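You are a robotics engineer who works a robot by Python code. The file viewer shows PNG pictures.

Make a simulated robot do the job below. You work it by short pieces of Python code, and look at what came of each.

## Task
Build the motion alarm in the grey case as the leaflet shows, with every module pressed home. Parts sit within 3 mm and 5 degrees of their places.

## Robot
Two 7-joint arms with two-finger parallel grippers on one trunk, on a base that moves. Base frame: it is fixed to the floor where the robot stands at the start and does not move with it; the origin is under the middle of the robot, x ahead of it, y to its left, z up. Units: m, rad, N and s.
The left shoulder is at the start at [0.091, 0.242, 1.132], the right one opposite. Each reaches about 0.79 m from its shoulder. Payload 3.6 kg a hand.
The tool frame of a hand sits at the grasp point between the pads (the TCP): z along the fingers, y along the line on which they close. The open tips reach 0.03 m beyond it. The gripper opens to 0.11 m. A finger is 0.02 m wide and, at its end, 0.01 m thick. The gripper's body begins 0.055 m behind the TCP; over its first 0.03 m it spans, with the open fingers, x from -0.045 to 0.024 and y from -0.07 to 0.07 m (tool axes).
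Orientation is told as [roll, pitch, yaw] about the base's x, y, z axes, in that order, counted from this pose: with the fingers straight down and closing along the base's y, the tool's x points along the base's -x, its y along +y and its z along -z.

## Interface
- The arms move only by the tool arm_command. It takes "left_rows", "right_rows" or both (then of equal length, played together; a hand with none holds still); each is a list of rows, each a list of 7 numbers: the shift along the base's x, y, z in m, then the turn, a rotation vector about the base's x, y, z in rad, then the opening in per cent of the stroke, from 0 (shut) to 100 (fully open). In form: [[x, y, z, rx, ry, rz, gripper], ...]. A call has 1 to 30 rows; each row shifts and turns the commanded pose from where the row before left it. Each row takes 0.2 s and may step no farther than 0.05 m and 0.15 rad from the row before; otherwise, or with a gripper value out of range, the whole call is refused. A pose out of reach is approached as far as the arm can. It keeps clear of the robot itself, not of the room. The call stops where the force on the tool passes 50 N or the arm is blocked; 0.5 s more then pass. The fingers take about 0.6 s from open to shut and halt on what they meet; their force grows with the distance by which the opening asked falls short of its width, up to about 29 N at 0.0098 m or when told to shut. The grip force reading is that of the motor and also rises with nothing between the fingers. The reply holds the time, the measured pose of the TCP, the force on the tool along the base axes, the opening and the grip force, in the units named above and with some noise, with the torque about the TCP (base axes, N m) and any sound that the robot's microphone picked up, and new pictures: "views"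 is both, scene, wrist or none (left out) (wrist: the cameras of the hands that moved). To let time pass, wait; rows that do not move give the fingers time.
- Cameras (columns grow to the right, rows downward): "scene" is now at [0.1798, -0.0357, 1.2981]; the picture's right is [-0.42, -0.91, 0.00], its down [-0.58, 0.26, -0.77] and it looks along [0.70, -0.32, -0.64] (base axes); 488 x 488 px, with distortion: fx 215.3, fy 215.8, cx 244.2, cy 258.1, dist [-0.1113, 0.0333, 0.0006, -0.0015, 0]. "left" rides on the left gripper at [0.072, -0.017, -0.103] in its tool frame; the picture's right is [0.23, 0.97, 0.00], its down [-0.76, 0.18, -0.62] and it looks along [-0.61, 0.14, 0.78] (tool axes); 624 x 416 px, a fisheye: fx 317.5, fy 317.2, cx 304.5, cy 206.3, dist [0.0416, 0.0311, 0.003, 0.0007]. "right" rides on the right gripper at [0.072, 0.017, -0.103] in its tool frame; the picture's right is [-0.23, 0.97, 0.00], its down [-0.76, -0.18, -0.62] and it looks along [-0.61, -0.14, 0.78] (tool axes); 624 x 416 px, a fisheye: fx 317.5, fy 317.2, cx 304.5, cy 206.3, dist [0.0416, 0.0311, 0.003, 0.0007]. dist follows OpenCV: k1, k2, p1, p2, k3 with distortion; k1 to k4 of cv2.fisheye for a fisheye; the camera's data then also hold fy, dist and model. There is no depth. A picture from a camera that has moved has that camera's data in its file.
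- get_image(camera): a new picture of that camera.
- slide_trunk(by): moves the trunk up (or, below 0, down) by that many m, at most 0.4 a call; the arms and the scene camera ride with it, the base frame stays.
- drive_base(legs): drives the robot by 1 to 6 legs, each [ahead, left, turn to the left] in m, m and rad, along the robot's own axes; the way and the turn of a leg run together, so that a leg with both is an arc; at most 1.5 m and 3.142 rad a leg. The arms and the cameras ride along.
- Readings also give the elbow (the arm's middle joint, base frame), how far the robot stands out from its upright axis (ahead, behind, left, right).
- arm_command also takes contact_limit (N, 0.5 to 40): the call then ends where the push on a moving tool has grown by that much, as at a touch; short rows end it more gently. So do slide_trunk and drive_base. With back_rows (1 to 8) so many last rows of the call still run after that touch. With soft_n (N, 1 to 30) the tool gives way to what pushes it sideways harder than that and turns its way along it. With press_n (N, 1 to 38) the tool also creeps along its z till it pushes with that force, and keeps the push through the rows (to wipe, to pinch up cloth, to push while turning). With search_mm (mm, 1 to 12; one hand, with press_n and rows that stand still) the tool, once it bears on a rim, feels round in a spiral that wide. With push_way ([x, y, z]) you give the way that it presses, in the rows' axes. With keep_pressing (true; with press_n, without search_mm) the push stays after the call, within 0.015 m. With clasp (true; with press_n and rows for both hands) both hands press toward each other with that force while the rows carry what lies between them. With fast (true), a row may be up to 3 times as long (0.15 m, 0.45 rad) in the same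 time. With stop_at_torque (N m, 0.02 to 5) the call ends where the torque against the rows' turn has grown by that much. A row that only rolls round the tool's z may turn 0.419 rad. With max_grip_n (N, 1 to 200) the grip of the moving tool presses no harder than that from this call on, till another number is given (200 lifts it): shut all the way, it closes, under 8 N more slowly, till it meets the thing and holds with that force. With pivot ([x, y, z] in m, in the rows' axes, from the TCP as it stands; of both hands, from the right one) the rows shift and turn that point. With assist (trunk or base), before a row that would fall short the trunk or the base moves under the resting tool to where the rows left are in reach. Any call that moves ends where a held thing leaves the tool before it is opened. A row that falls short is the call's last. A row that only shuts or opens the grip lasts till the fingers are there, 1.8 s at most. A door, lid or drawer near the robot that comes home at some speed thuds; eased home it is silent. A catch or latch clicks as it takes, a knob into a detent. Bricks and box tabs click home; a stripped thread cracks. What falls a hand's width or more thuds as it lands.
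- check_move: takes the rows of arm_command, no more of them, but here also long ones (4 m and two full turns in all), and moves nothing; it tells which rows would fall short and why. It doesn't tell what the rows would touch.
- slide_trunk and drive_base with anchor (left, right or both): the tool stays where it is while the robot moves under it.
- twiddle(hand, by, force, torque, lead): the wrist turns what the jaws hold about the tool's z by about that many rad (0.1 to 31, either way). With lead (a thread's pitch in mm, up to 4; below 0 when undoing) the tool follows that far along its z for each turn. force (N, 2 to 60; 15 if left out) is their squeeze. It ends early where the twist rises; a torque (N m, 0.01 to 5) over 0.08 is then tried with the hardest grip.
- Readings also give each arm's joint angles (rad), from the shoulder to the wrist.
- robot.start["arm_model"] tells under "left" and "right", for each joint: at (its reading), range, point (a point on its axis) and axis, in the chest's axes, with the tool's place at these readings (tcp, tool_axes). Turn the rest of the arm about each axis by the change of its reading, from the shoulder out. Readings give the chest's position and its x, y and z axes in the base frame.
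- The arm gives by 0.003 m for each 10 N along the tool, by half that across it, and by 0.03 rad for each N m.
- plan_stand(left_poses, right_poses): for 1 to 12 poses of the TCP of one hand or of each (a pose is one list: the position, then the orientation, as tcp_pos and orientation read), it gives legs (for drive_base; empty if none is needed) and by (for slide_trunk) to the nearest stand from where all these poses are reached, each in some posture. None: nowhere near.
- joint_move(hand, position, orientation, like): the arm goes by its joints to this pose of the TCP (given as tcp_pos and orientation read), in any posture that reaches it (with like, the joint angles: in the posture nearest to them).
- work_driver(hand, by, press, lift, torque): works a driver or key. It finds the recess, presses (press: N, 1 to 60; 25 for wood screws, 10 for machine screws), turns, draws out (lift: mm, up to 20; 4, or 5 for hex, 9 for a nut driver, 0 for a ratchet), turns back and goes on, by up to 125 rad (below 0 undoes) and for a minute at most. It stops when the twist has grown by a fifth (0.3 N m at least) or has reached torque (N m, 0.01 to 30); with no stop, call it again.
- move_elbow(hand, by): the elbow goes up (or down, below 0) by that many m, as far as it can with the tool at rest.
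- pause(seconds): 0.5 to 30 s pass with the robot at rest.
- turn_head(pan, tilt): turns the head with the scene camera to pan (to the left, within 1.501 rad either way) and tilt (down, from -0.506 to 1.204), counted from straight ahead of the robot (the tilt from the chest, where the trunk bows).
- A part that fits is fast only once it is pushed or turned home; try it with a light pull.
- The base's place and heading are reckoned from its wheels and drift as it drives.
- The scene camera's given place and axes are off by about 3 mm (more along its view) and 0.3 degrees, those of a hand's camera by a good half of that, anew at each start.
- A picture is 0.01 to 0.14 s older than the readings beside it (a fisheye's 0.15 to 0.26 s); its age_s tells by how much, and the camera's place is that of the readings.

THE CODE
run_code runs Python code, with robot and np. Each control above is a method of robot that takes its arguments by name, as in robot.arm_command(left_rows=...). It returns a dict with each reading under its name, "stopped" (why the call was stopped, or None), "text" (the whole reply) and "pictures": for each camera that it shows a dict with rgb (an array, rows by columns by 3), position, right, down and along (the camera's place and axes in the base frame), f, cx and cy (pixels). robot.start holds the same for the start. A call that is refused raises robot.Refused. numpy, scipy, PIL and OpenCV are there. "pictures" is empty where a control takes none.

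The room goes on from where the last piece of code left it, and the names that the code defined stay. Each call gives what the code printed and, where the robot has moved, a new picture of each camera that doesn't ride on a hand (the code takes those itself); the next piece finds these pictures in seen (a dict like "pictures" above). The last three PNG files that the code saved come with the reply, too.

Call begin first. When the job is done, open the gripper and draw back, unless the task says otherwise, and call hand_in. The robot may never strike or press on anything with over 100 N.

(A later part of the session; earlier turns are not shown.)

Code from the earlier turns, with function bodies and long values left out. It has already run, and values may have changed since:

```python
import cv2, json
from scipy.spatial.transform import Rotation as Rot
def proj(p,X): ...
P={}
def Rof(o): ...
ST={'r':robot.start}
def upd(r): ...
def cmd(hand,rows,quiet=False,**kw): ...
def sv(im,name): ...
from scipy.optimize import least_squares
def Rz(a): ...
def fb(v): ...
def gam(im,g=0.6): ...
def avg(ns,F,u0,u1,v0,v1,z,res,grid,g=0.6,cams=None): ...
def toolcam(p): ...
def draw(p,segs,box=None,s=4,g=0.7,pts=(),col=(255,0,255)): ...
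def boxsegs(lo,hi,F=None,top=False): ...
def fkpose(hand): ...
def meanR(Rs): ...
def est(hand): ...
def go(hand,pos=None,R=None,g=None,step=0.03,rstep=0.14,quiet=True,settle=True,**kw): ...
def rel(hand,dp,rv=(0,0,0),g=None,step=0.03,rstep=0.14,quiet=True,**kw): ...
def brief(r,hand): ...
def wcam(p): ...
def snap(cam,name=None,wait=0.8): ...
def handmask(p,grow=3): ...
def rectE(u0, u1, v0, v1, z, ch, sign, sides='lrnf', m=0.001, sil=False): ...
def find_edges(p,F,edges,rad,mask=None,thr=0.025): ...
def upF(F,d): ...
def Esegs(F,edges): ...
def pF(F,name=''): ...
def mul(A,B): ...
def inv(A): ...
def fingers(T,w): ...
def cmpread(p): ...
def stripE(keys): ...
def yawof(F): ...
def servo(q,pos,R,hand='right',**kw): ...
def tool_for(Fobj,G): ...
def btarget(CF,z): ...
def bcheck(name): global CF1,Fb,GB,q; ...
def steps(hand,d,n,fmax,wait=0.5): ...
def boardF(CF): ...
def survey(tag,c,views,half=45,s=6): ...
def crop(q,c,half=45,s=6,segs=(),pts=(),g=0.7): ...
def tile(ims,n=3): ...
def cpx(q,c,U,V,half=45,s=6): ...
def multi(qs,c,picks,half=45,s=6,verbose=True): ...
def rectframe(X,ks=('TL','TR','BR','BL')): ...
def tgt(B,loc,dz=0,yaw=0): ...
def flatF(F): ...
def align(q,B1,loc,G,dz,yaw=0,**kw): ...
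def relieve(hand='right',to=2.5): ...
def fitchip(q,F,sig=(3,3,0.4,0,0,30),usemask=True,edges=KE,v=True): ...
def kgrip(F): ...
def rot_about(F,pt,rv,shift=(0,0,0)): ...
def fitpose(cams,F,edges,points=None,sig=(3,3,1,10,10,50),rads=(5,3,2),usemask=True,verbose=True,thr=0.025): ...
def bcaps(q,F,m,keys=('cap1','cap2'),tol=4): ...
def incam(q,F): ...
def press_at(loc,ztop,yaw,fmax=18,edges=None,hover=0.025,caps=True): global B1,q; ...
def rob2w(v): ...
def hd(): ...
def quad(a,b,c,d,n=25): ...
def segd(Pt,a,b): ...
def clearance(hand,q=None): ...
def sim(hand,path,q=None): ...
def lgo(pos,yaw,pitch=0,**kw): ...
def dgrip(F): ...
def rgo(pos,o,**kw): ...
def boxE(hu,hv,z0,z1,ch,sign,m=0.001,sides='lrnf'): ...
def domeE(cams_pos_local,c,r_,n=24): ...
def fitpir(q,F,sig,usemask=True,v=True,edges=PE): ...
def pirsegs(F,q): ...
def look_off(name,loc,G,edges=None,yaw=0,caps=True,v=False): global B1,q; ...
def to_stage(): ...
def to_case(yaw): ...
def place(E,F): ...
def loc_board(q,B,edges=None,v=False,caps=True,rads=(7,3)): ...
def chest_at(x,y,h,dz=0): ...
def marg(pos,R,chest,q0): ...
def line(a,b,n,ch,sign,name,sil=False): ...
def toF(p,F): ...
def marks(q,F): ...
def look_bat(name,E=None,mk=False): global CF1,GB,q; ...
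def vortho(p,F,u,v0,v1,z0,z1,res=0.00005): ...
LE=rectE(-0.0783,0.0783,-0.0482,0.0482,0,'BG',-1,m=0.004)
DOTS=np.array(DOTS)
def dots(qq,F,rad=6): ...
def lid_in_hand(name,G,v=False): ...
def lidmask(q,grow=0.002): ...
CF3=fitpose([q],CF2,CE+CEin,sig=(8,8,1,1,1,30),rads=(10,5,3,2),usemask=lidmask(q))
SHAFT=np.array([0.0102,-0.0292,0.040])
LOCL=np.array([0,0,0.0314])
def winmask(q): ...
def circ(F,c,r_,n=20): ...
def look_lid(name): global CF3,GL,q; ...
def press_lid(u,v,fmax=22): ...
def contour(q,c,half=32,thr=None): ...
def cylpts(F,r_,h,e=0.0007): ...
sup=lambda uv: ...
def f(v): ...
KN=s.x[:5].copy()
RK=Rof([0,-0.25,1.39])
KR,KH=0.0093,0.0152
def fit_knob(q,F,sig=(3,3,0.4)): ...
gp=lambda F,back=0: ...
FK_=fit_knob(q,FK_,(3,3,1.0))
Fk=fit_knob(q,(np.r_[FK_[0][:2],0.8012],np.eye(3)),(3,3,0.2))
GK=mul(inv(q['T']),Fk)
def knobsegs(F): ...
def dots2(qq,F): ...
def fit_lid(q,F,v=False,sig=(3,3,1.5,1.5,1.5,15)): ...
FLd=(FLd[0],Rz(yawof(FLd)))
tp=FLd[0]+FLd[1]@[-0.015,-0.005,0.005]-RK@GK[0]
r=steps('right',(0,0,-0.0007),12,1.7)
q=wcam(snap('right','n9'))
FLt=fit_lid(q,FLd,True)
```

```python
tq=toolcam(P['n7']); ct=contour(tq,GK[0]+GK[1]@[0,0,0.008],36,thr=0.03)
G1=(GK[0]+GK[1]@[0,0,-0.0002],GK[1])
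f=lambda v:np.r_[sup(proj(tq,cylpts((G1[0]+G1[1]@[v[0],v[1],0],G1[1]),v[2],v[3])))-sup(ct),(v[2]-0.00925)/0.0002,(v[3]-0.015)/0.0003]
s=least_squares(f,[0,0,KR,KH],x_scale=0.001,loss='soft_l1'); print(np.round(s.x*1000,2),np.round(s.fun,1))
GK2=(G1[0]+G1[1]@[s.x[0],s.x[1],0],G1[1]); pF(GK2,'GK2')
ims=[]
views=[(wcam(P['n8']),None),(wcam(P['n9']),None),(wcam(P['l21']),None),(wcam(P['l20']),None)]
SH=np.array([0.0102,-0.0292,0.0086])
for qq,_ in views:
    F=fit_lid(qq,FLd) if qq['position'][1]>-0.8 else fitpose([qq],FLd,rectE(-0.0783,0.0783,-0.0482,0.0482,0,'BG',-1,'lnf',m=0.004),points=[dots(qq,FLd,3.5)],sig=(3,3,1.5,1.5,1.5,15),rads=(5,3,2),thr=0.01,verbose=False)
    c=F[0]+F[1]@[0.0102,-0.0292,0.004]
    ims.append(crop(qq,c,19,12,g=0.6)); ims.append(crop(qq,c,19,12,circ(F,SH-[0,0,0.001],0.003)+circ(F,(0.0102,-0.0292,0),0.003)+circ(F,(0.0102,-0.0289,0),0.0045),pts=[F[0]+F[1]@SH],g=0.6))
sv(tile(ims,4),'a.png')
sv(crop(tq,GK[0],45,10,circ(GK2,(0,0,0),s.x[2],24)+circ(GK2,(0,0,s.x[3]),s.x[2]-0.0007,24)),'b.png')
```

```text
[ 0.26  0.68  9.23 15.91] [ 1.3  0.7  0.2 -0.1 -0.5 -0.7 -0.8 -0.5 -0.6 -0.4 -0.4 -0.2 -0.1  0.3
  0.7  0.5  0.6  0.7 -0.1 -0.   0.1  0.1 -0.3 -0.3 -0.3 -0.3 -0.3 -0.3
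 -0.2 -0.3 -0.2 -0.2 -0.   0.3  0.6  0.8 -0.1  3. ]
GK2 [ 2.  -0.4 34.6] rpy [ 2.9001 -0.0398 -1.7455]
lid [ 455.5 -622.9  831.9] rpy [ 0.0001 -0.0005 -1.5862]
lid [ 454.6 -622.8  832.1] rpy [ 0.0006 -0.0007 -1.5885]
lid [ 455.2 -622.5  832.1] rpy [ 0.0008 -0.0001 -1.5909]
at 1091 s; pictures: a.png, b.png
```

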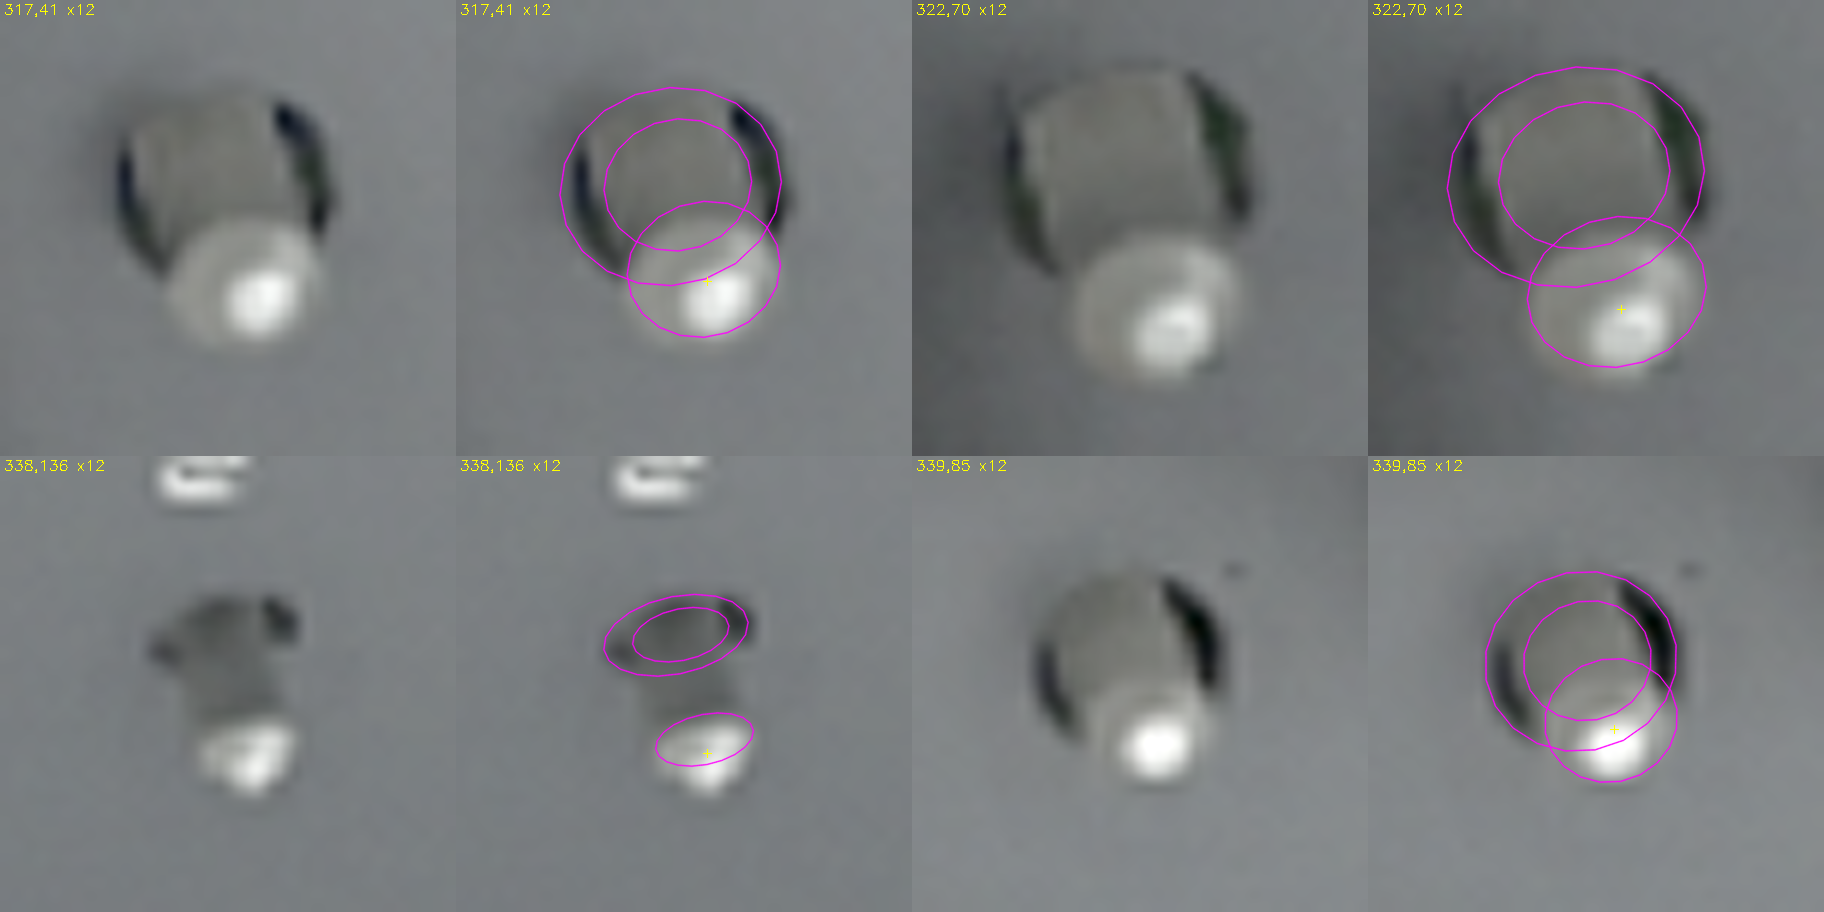

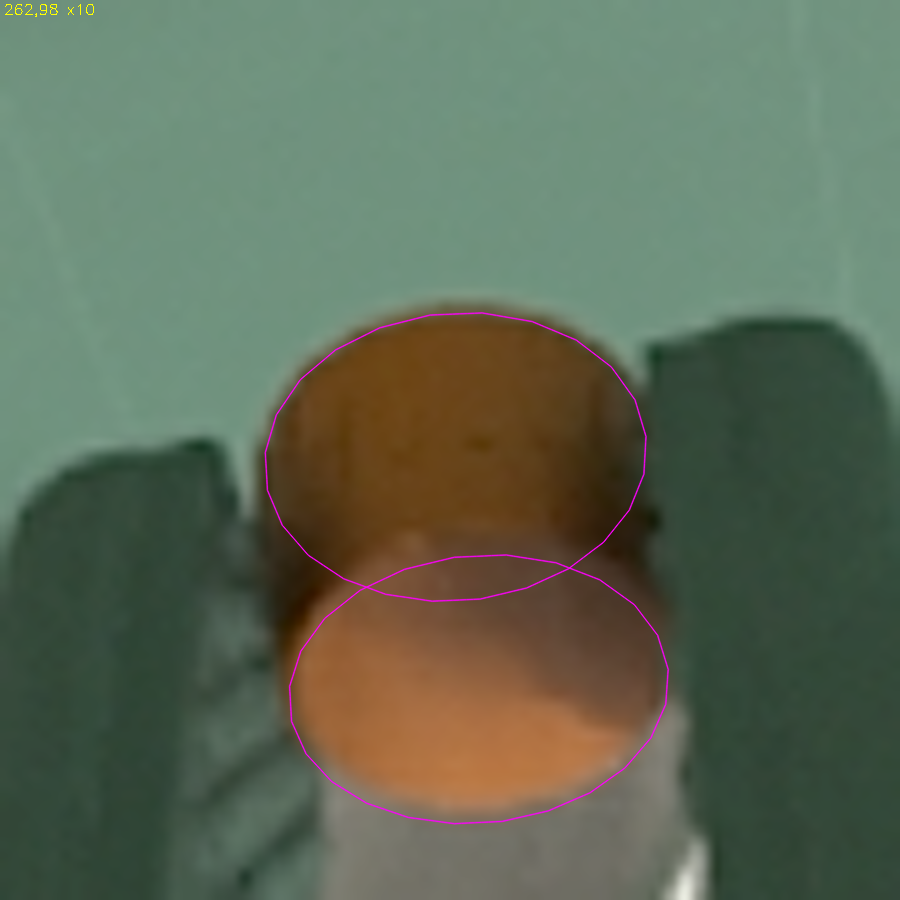

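```python
GK3=(np.array([0.00235,-0.0003,0.03435]),GK[1]); SHL=np.array([0.0102,-0.0291,0])
def look_knob(name):
    global q,FLd
    q=wcam(snap('right',name)); FLd=fit_lid(q,(FLd[0],Rz(yawof(FLd))),sig=(3,3,1,1,1,10))
    o=mul(inv(FLd),mul(q['T'],GK3)); print('knob off',np.round((o[0]-SHL)*1000,1),'axis',np.round(o[1][:,2],3)); return o[0]-SHL
def to_knob(dz,**kw):
    zt=q['T'][1]@GK3[1][:,2]; Rn=Rot.from_rotvec(np.cross(zt,[0,0,1.])).as_matrix()@q['T'][1]
    return servo(q,FLd[0]+Rz(yawof(FLd))@(SHL+[0,0,dz])-Rn@GK3[0],Rn,**kw)
look_knob('n10'); to_knob(0.018,step=0.008)
look_knob('n11'); to_knob(0.013,step=0.002,contact_limit=2)
off=look_knob('n12')
c=FLd[0]+FLd[1]@(SHL+[0,0,0.012])
sv(np.hstack([crop(q,c,45,10),crop(q,c,45,10,circ(FLd,SHL+[0,0,0.0083],0.003)+circ(FLd,SHL,0.003)+knobsegs(mul(q['T'],GK3)))]),'a.png')
```

```text
lid [ 455.3 -622.6  832.4] rpy [ 0.0001 -0.0004 -1.5881]
knob off [-24.7  24.3  17.6] axis [ 0.006 -0.002  1.   ]
  servo [-24.7 -24.1   0.4] [-5.9  1.9  0. ]
lid [ 455.2 -622.7  833.1] rpy [-0.0002 -0.0004 -1.5897]
knob off [-0.4 -0.2 18. ] axis [-0.005 -0.003  1.   ]
  servo [ 0.3 -0.6 -5.1] [5.7 3.1 0. ]
lid [ 454.7 -622.2  832.7] rpy [-0.0004 -0.0002 -1.5886]
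knob off [ 0.5  0.2 13.2] axis [0.    0.003 1.   ]
at 1096 s; pictures: scene, a.png
```

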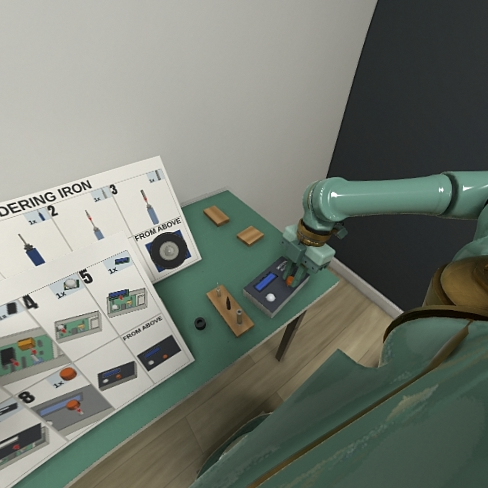

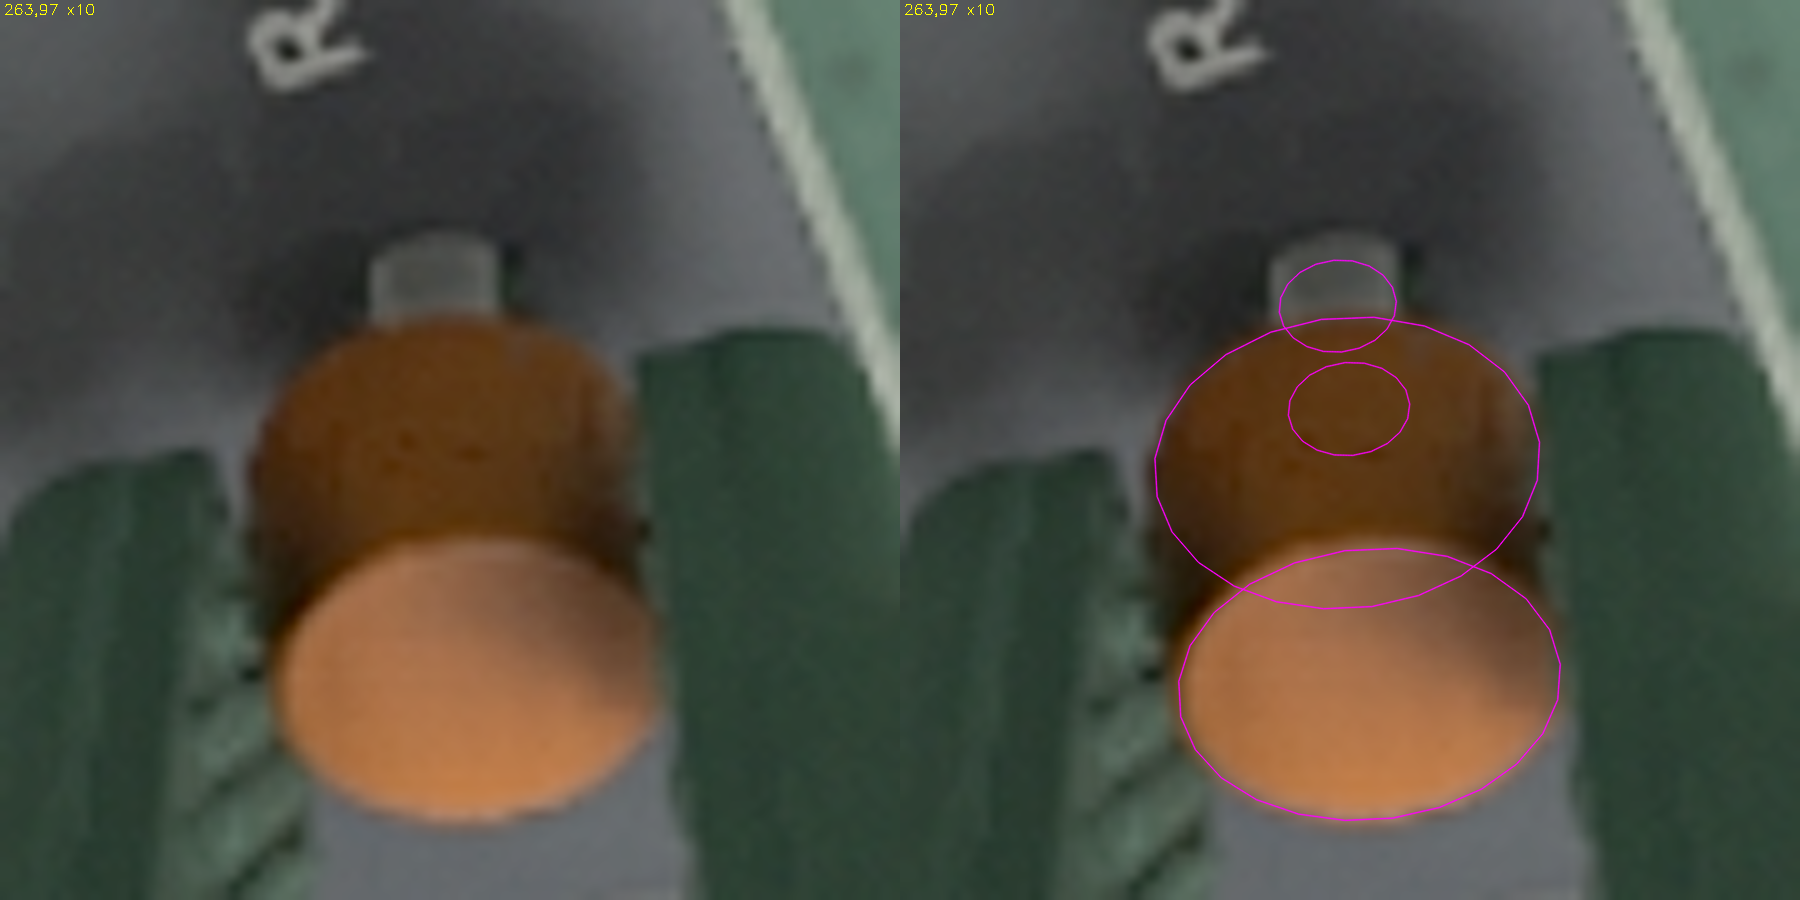

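```python
rel('right',[-0.0001,0.0003,-0.001])
r=steps('right',(0,0,-0.0008),16,5)
off=look_knob('n13')
c=FLd[0]+FLd[1]@(SHL+[0,0,0.008])
sv(np.hstack([crop(q,c,45,10),crop(q,c,45,10,circ(FLd,SHL+[0,0,0.0083],0.003)+circ(FLd,SHL,0.003)+knobsegs(mul(q['T'],GK3)))]),'a.png')
```

```text
0 fk [ 425.3 -637.3  878.5] z 0.8769 F [-0.2 -0.7 -0.5] T [-0.02, -0.01, 0.0] w 0.0178 []
1 fk [ 425.2 -637.   877.4] z 0.8763 F [ 0.4  1.2 -1.1] T [-0.04, -0.02, -0.01] w 0.0178 []
2 fk [ 425.4 -637.3  877.1] z 0.8758 F [ 0.1  0.  -0.2] T [0.05, 0.03, -0.01] w 0.0178 []
3 fk [ 425.  -638.4  875.5] z 0.8754 F [ 0.  -0.3 -0.6] T [0.01, 0.02, 0.01] w 0.0178 []
4 fk [ 425.2 -637.7  874.7] z 0.8726 F [ 0.7  0.4 -1.7] T [-0.06, -0.02, -0.01] w 0.0178 []
5 fk [ 425.9 -638.3  874.5] z 0.8722 F [0.2 0.  0.5] T [0.03, -0.01, -0.04] w 0.0178 []
6 fk [ 425.9 -637.6  873.7] z 0.8738 F [-0.1  0.2  0.3] T [-0.03, 0.02, 0.02] w 0.0178 []
7 fk [ 425.6 -637.2  872. ] z 0.8723 F [-0.3  0.4 -0.3] T [-0.02, 0.02, 0.01] w 0.0178 []
8 fk [ 425.6 -637.2  872. ] z 0.8723 F [ 0.  -0.4  0.6] T [-0.04, 0.01, -0.03] w 0.0178 []
9 fk [ 425.3 -637.9  871.3] z 0.8714 F [ 0.2 -0.2  1.1] T [-0.05, -0.04, 0.03] w 0.0178 []
10 fk [ 425.1 -637.   870.2] z 0.8695 F [-0.6  0.2  0.1] T [-0.05, 0.01, 0.01] w 0.0178 []
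11 fk [ 425.  -638.   869.2] z 0.8682 F [ 0.3  0.5 -0.7] T [0.01, -0.02, 0.01] w 0.0178 []
12 fk [ 425.7 -638.2  869. ] z 0.8678 F [ 0.5  0.  -0.4] T [0.01, 0.0, 0.02] w 0.0178 []
13 fk [ 425.6 -637.6  867.9] z 0.8669 F [ 0.3 -0.1 -0.9] T [0.0, -0.03, 0.01] w 0.0178 []
14 fk [ 425.8 -638.1  867.1] z 0.8665 F [0.2 0.3 0.7] T [0.0, -0.02, -0.03] w 0.0178 []
15 fk [ 425.3 -638.8  867.2] z 0.8665 F [-0.7 -0.1  4.1] T [0.01, 0.0, -0.04] w 0.0178 ['heard: snap']
lid [ 454.7 -622.8  832.5] rpy [-0.0005 -0.0002 -1.588 ]
knob off [-0.2  0.6  0.1] axis [0.002 0.004 1.   ]
at 1111 s; pictures: scene, a.png
```

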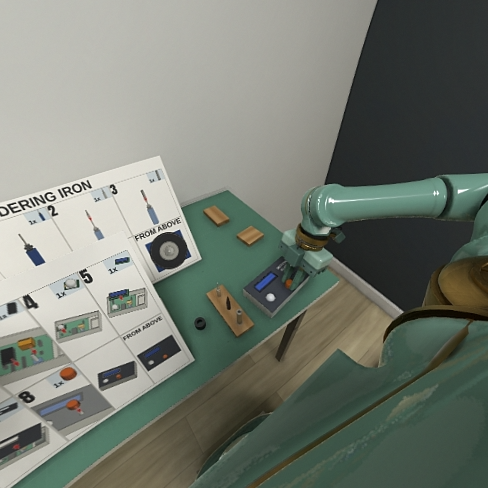

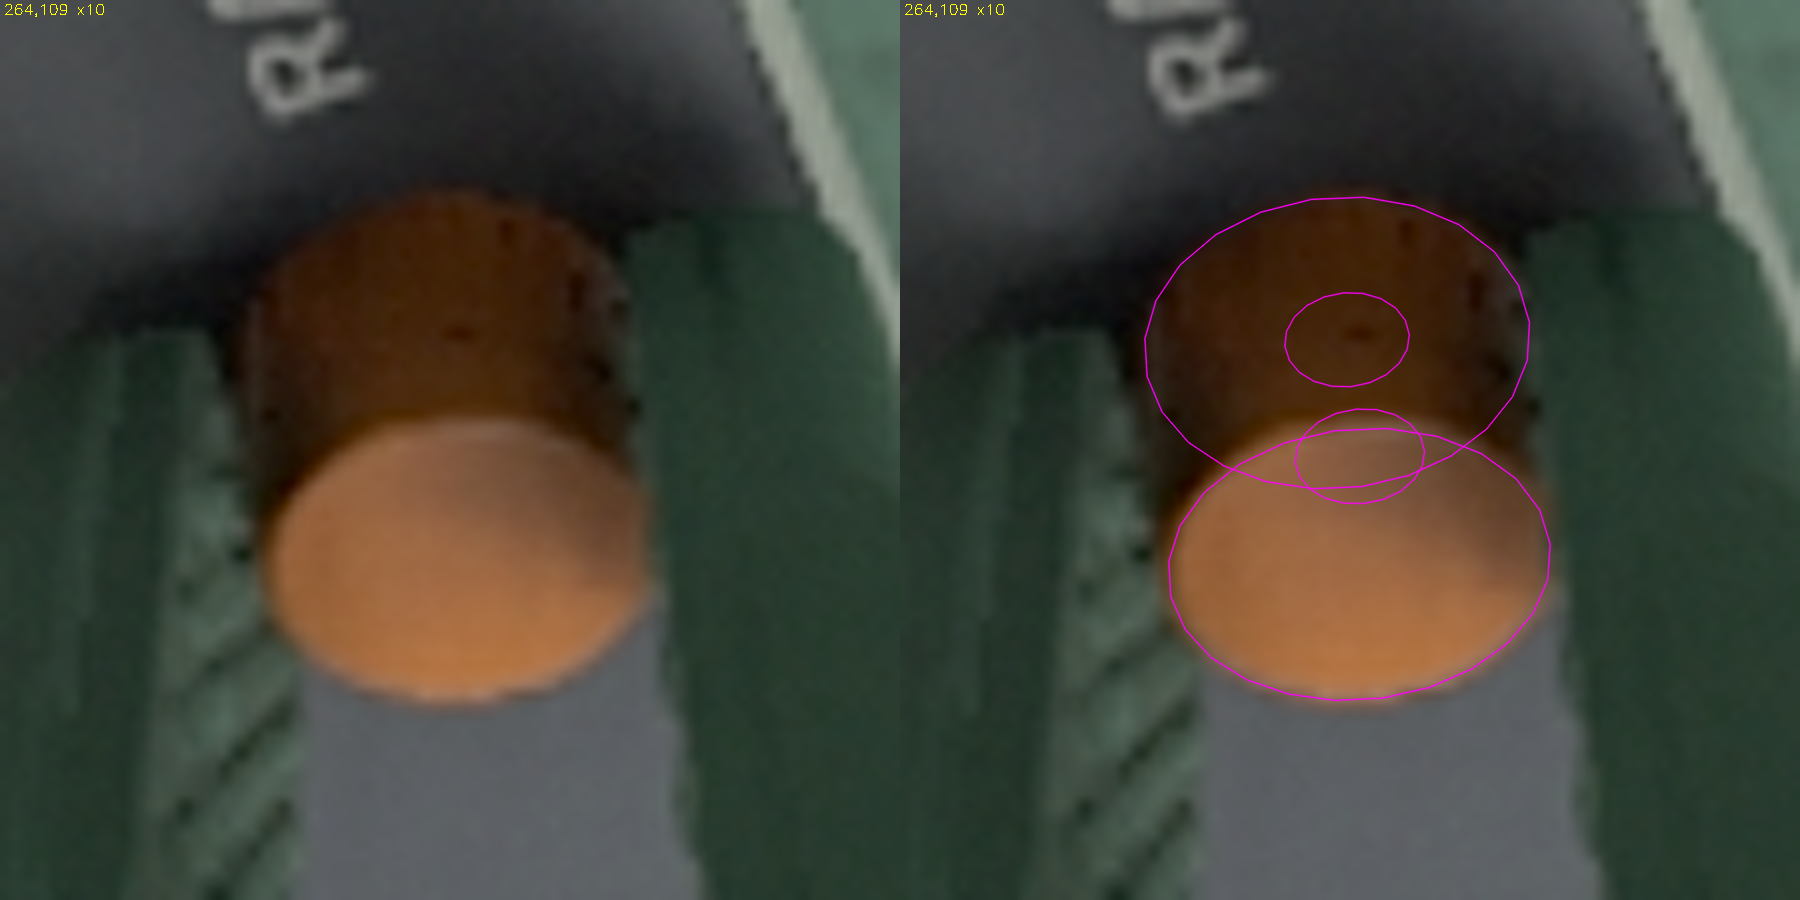

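```python
r=steps('right',(0,0,-0.0009),5,12)
relieve(to=2)
cmd('right',[[0,0,0,0,0,0,32]],quiet=True)
r=rel('right',[0,-0.006,0.045],step=0.007,contact_limit=4); brief(r,'right')
cmd('right',[[0,0,0.02,0,0,0,85]],quiet=True)
c=FLd[0].copy(); FIN=[]
for i,(pos,o) in enumerate([([0.45,-0.70,0.91],[0,-0.45,1.55]),([0.44,-0.66,0.94],[0,0,0.8]),([0.455,-0.635,0.93],[0,0,0.0]),([0.40,-0.635,0.915],[0,0,0.0])]):
    rgo(pos,o); FIN.append(wcam(snap('right','f%d'%i)))
sv(tile([crop(x,c,135,3.2) for x in FIN],2),'a.png')
for x in FIN[1:3]:
    F=fitpose([x],FLd,LE,sig=(3,3,1,1,1,10),rads=(4,2),thr=0.01,verbose=False); pF(F,'lid')
    K=fit_knob(x,(F[0]+F[1]@SHL,np.eye(3)),(3,3,1)); print('knob in lid',np.round((K[0]-F[0])@F[1]*1000,1))
```

```text
0 fk [ 425.5 -638.6  867.2] z 0.8665 F [-0.3 -0.8  4.4] T [0.0, 0.04, -0.01] w 0.0178 []
1 fk [ 425.1 -639.1  866.9] z 0.8665 F [1.3 0.  6.9] T [0.05, 0.0, -0.02] w 0.0178 []
2 fk [ 425.2 -638.7  866.8] z 0.8665 F [-0.7 -0.4  8.9] T [0.05, 0.04, 0.01] w 0.0178 []
3 fk [ 425.1 -638.8  866.8] z 0.8665 F [ 0.8 -0.8 11.6] T [0.06, -0.02, -0.02] w 0.0178 []
4 fk [ 425.6 -639.6  867.4] z 0.8664 F [-1.  -1.1 14.1] T [0.06, 0.09, -0.02] w 0.0178 []
right t 1118.2 pos [0.4237, -0.6377, 0.8673] ori [0.009, -0.245, 1.385] F [-0.8, 0.3, 1.8] T [0.0, 0.01, -0.01] w 0.0178 ff 26.0 
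right t 1121.0 pos [0.4238, -0.6448, 0.9114] ori [0.009, -0.245, 1.385] F [0.8, -0.1, -0.1] T [0.02, -0.01, 0.0] w 0.035 ff 0.1 
[ 0.45 -0.7   0.91] [0, -0.45, 1.55] [ 1.42  1.58 -1.4   1.97  2.42 -1.56 -0.95] [(0.256, 'body', 'leaf2'), (0.298, 'wrist', 'leaf2'), (0.32, 'body', 'leaf1')] [ 0.165 -0.825  1.128]
[ 0.44 -0.66  0.94] [0, 0, 0.8] [ 1.52  1.44 -1.34  2.31  2.17 -1.93  0.53] [(0.249, 'body', 'leaf1'), (0.259, 'body', 'leaf2'), (0.264, 'wrist', 'leaf1')] [ 0.202 -0.824  1.127]
[ 0.455 -0.635  0.93 ] [0, 0, 0.0] [ 1.54  1.34 -1.39  2.31  2.13 -1.92  1.43] [(0.197, 'body', 'leaf1'), (0.233, 'wrist', 'leaf1'), (0.241, 'body', 'leaf2')] [ 0.233 -0.82   1.12 ]
[ 0.4   -0.635  0.915] [0, 0, 0.0] [ 1.46  1.51 -1.4   2.48  2.03 -1.82  1.4 ] [(0.219, 'body', 'leaf1'), (0.256, 'wrist', 'leaf1'), (0.268, 'fore', 'leaf1')] [ 0.182 -0.824  1.128]
lid [ 454.9 -622.3  832.2] rpy [-0.0005 -0.0003 -1.5877]
knob [ 423.2 -635.4  843.5] rms 0.56
knob in lid [ 13.6 -31.4  11.2]
lid [ 454.5 -623.   832.2] rpy [-0.0006 -0.0002 -1.5882]
knob [ 422.1 -631.5  846.5] rms 0.46
knob in lid [  9.2 -32.3  14.3]
at 1132 s; pictures: scene, a.png
```

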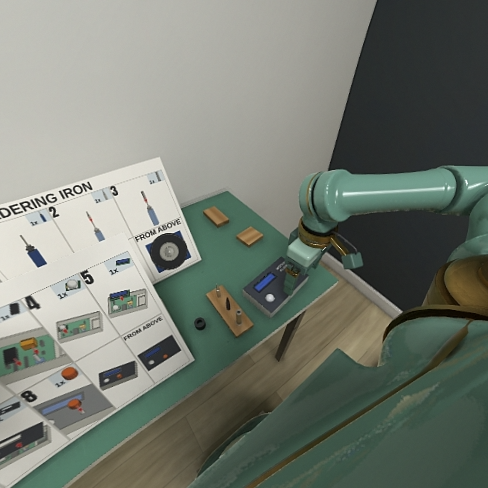

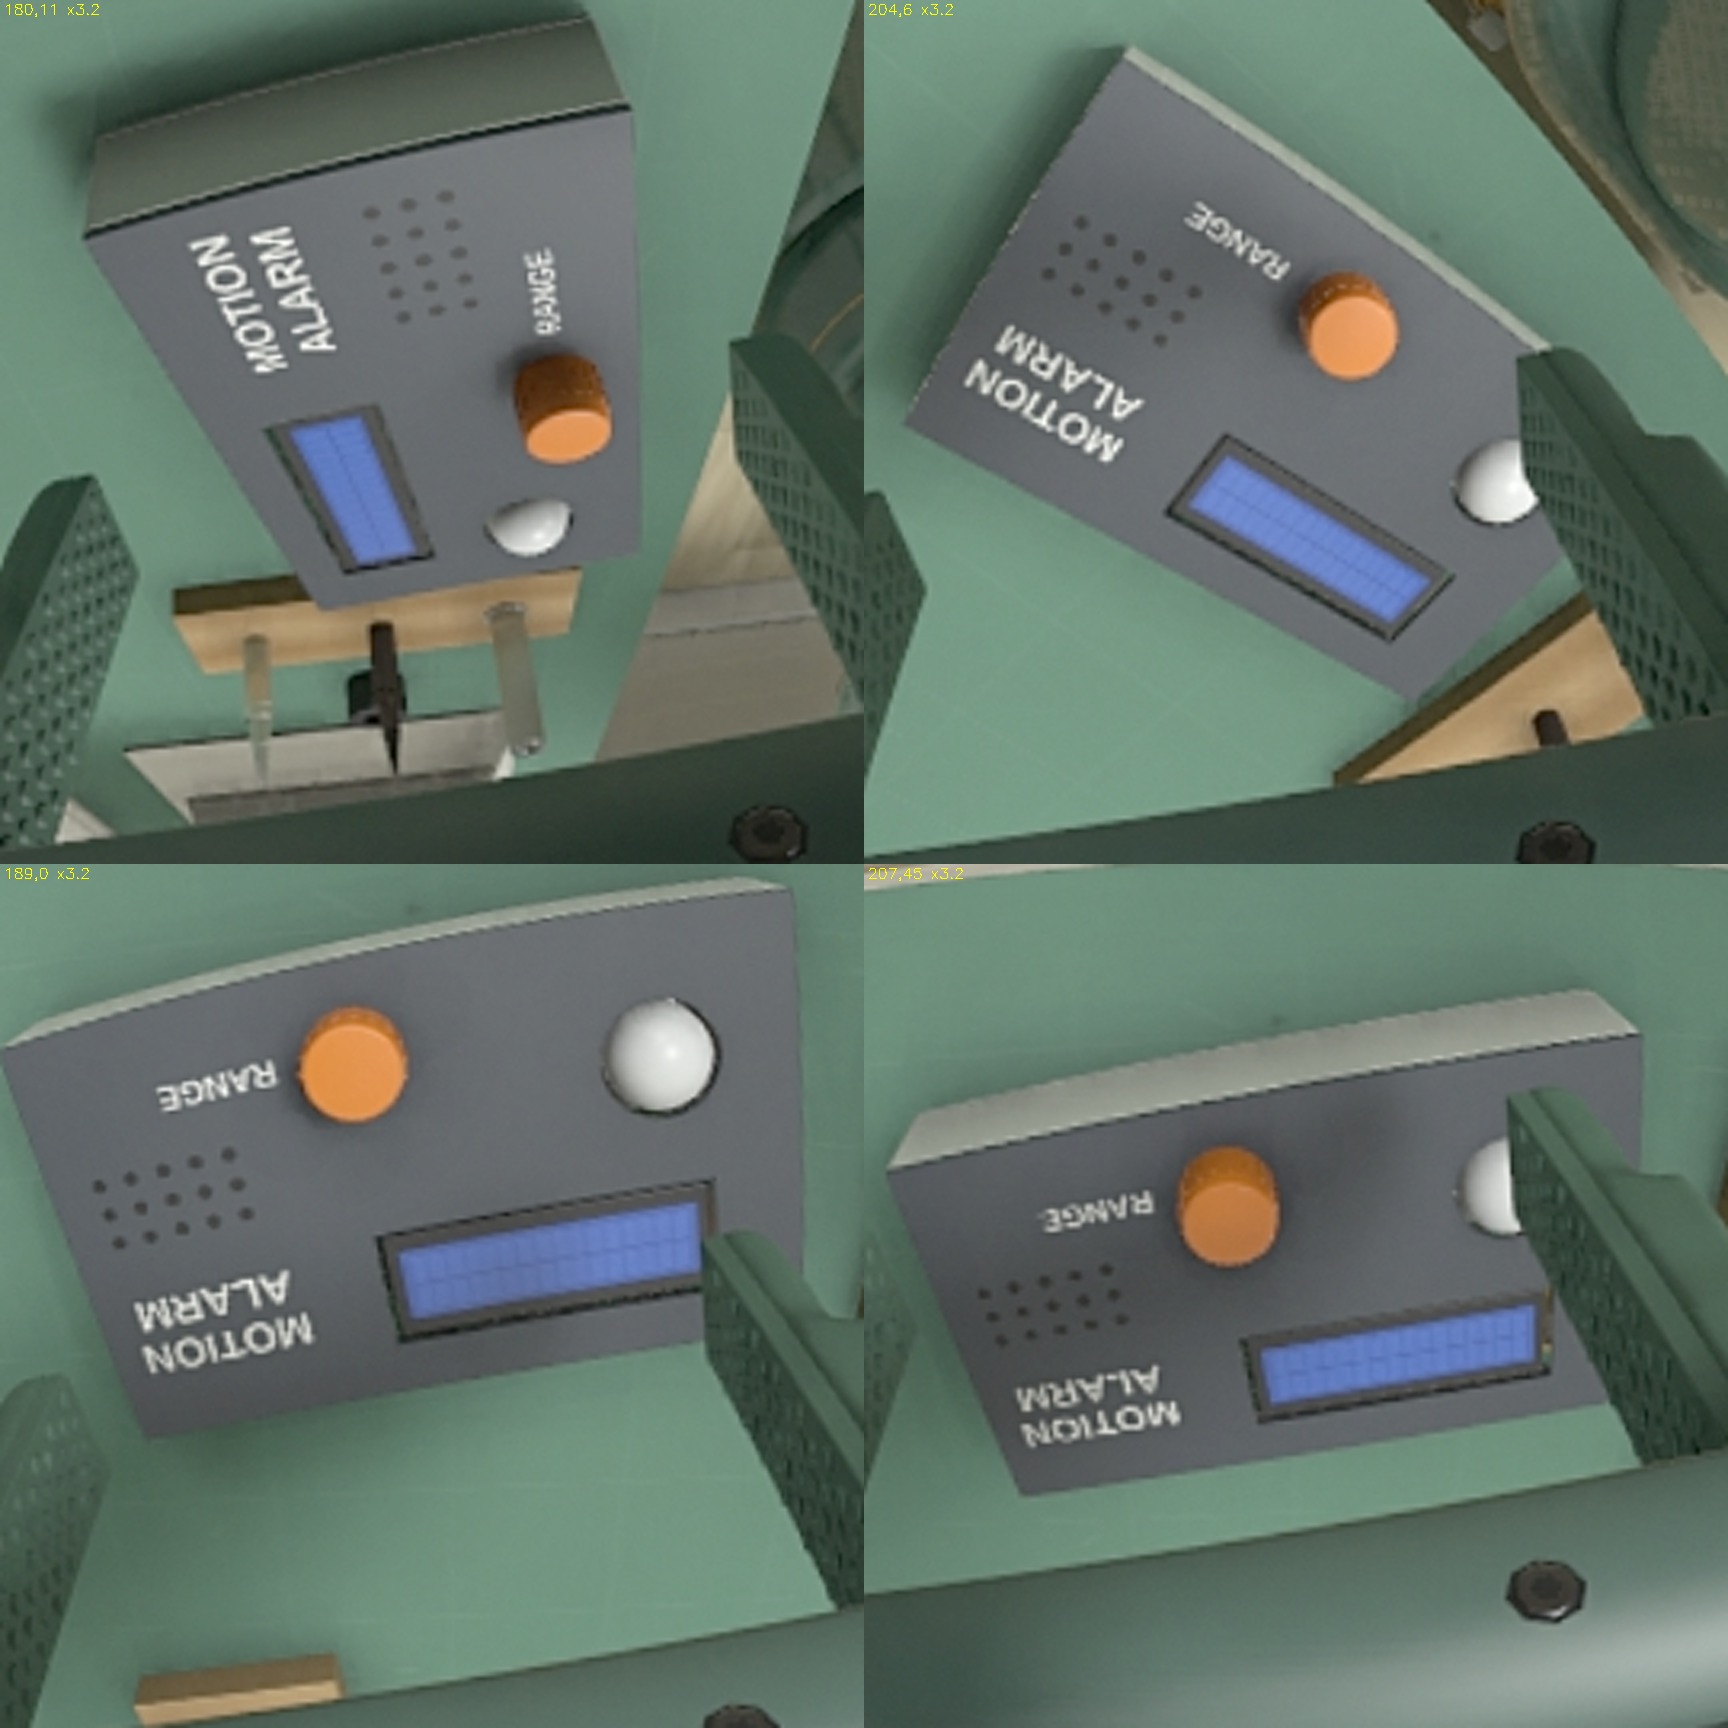

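```python
lcs=[]
for i,x in enumerate(FIN):
    E=LE if i else rectE(-0.0783,0.0783,-0.0482,0.0482,0,'BG',-1,'lnf',m=0.004)
    F=fitpose([x],FLd,E,sig=(3,3,1,1,1,10),rads=(4,2),thr=0.01,verbose=False)
    F=fitpose([x],F,E,points=[dots(x,F,4)],sig=(3,3,1,1,1,10),rads=(2,1.5),thr=0.01,verbose=False); lcs.append(toF(x,F))
cts=[contour(x,SHL+[0,0,0.008],36,thr=0.15) for x in lcs]
f=lambda v:np.concatenate([sup(proj(x,cylpts((v[:3],np.eye(3)),v[3],v[4])))-sup(ct)+v[5]*1000 for x,ct in zip(lcs,cts)]+[[v[5]*500]])
s=least_squares(f,np.r_[SHL,KR,KH,0],x_scale=0.001,loss='soft_l1'); print('u,v,bottom z,r,h',np.round(s.x*1000,2),'rms',np.sqrt(np.mean(s.fun**2)))
sv(np.hstack([crop(x,SHL+[0,0,0.008],30,8,knobsegs((SHL,np.eye(3)))) for x in lcs]),'a.png')
```

```text
u,v,bottom z,r,h [  9.93 -29.27   0.94  10.13  15.36  -0.67] rms 0.3131725779781705
at 1132 s; pictures: a.png
```

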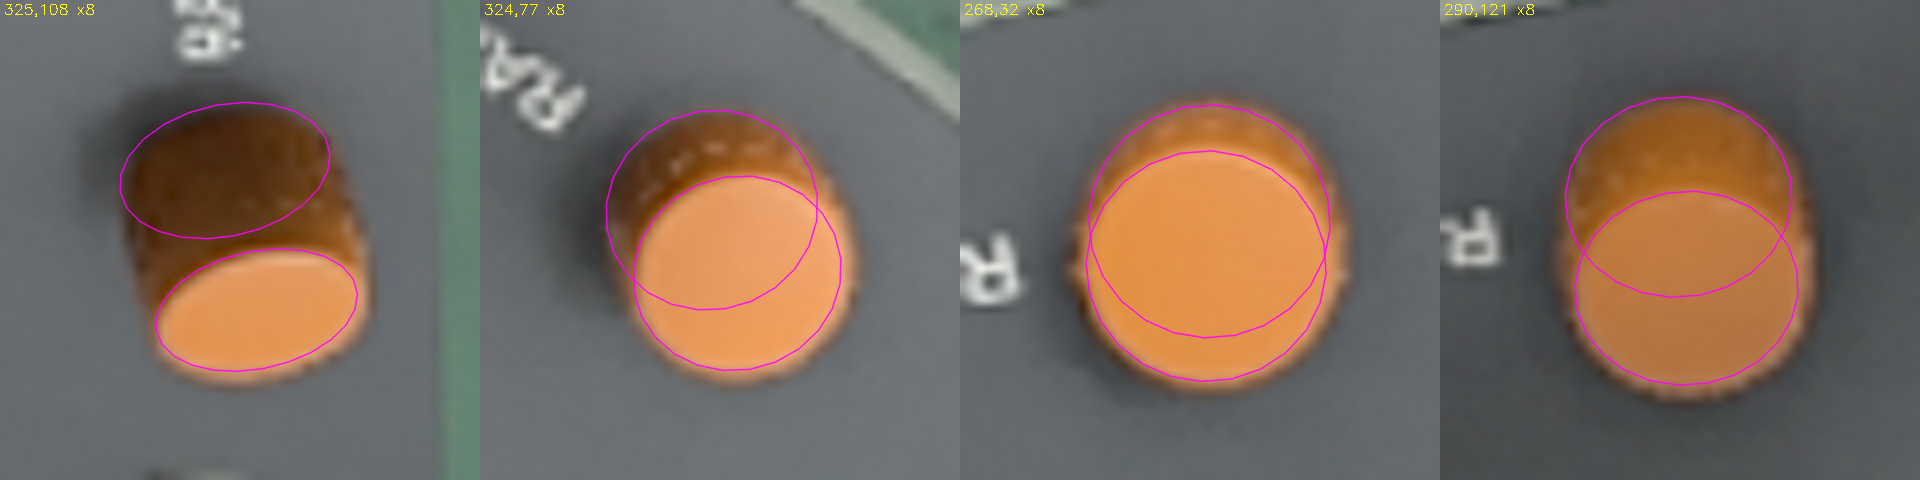

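```python
rgo([0.44,-0.64,1.02],[0,0,0],g=100)
rgo([0.43,-0.68,1.12],[0,0,0])
upd(robot.turn_head(pan=-0.45,tilt=0.8)); s1=snap('scene')
upd(robot.turn_head(pan=0.55,tilt=0.75)); s2=snap('scene')
upd(robot.turn_head(pan=-0.45,tilt=0.8))
r=upd(robot.pause(seconds=1.0)); brief(r,'right'); brief(r,'left')
sv(np.hstack([cv2.resize(x['rgb'],None,fx=2,fy=2,interpolation=cv2.INTER_CUBIC) for x in (s2,s1)]),'a.png')
```

```text
[ 0.44 -0.64  1.02] [0, 0, 0] [ 1.72  1.37 -1.25  2.31  2.56 -2.24  1.61] [(0.224, 'body', 'leaf1'), (0.26, 'wrist', 'leaf1'), (0.28, 'fore', 'leaf1')] [ 0.225 -0.822  1.143]
right t 1136.3 pos [0.4332, -0.6784, 1.1151] ori [0.002, -0.002, 0.0] F [-0.2, 0.4, -0.1] T [0.0, 0.0, -0.01] w 0.1099 ff 0.1 
   > right hand out of reach, approached as far as the arm can: row 4 (row 4: joint 1, 5 at its end (1 is at the shoulder); short by 0.007 m and 0.0 rad)
[ 0.43 -0.68  1.12] [0, 0, 0] [ 2.95  1.33 -2.28  2.13  2.86 -2.3   1.45] [(0.286, 'body', 'leaf1'), (0.326, 'wrist', 'leaf1'), (0.351, 'body', 'leaf2')] [ 0.192 -0.815  1.22 ]
right t 1143.4 pos [0.433, -0.6782, 1.1152] ori [0.002, -0.002, 0.0] F [-1.1, 0.0, -0.8] T [-0.02, 0.01, -0.01] w 0.1099 ff 0.0 
left t 1143.4 pos [0.4767, -0.0618, 1.1705] ori [-0.004, -0.001, 0.627] F [-0.1, -0.5, -0.3] T [-0.04, -0.01, 0.0] w 0.0659 ff 0.0
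at 1143 s; pictures: scene, a.png
```

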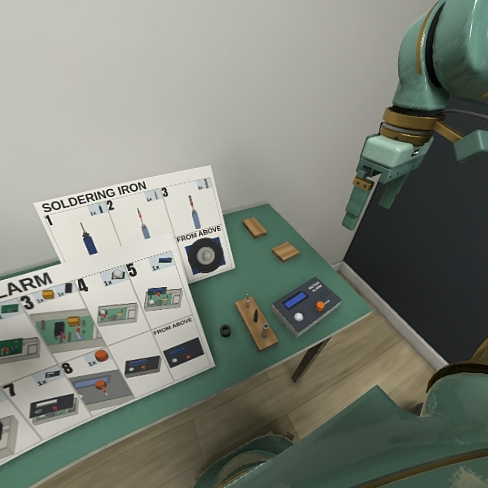

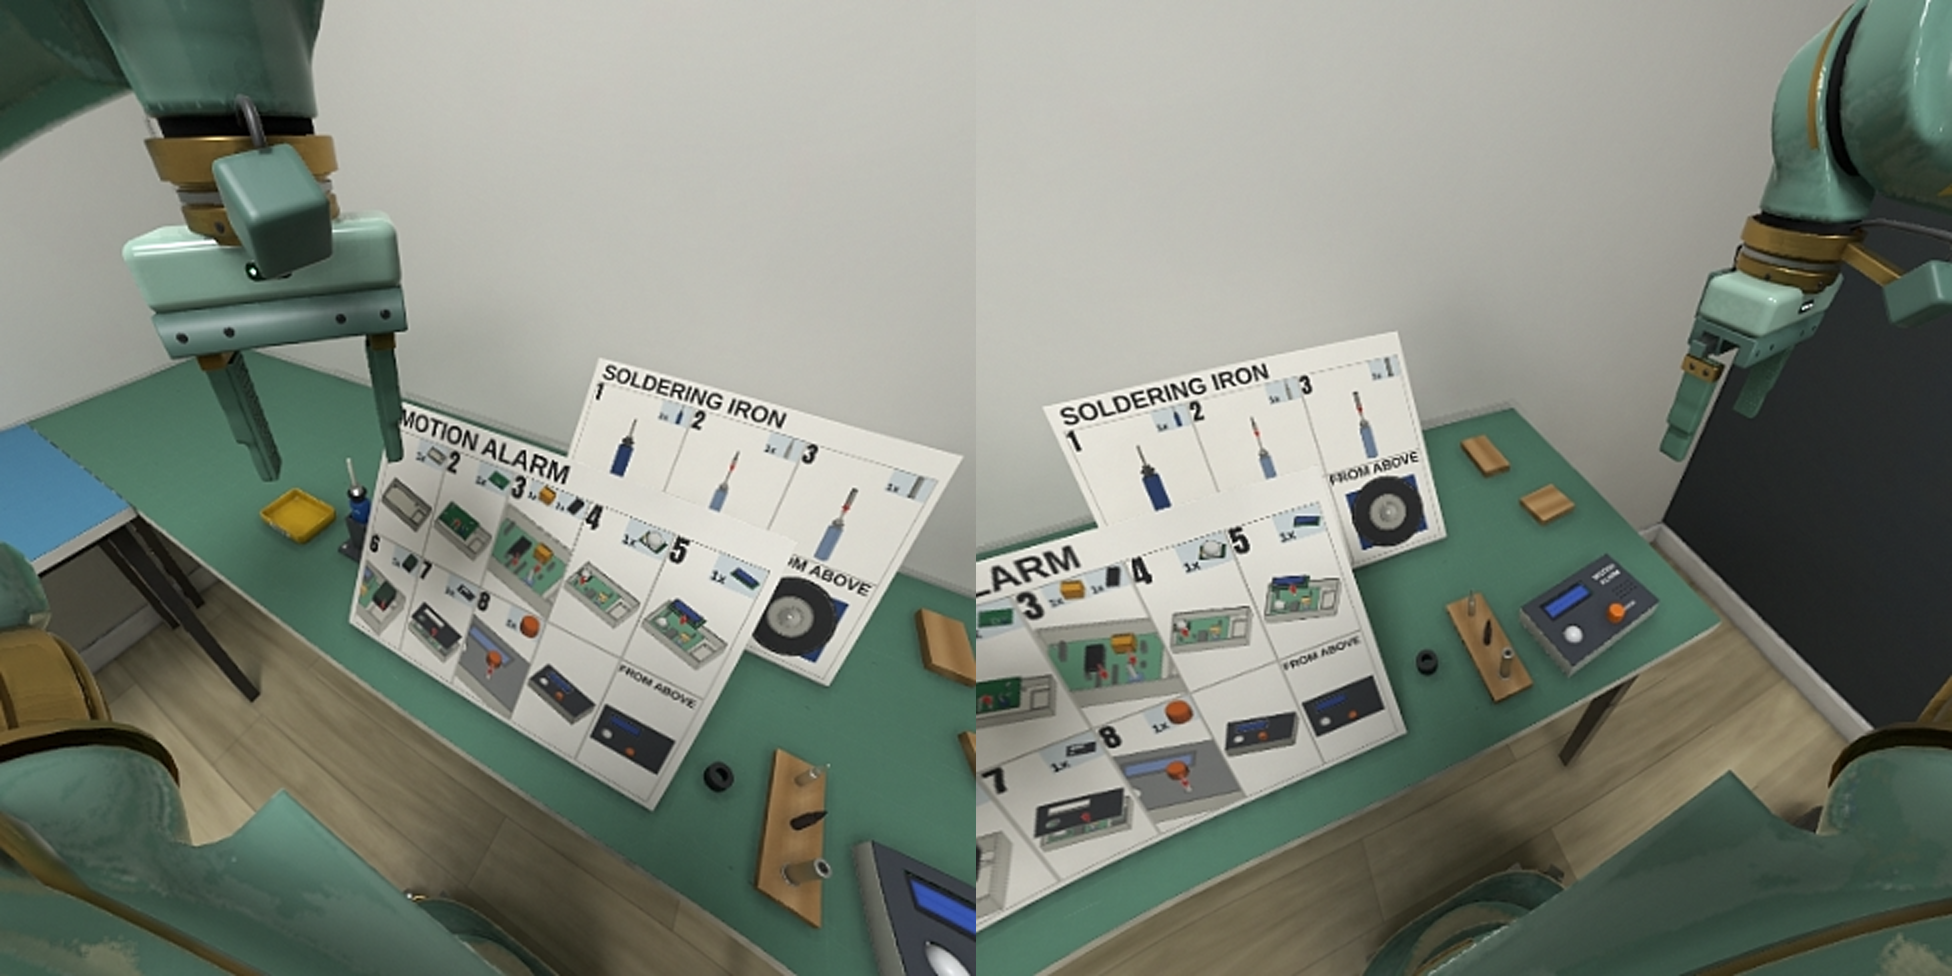

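Request:
hand_in()

```text
Handed in.
```

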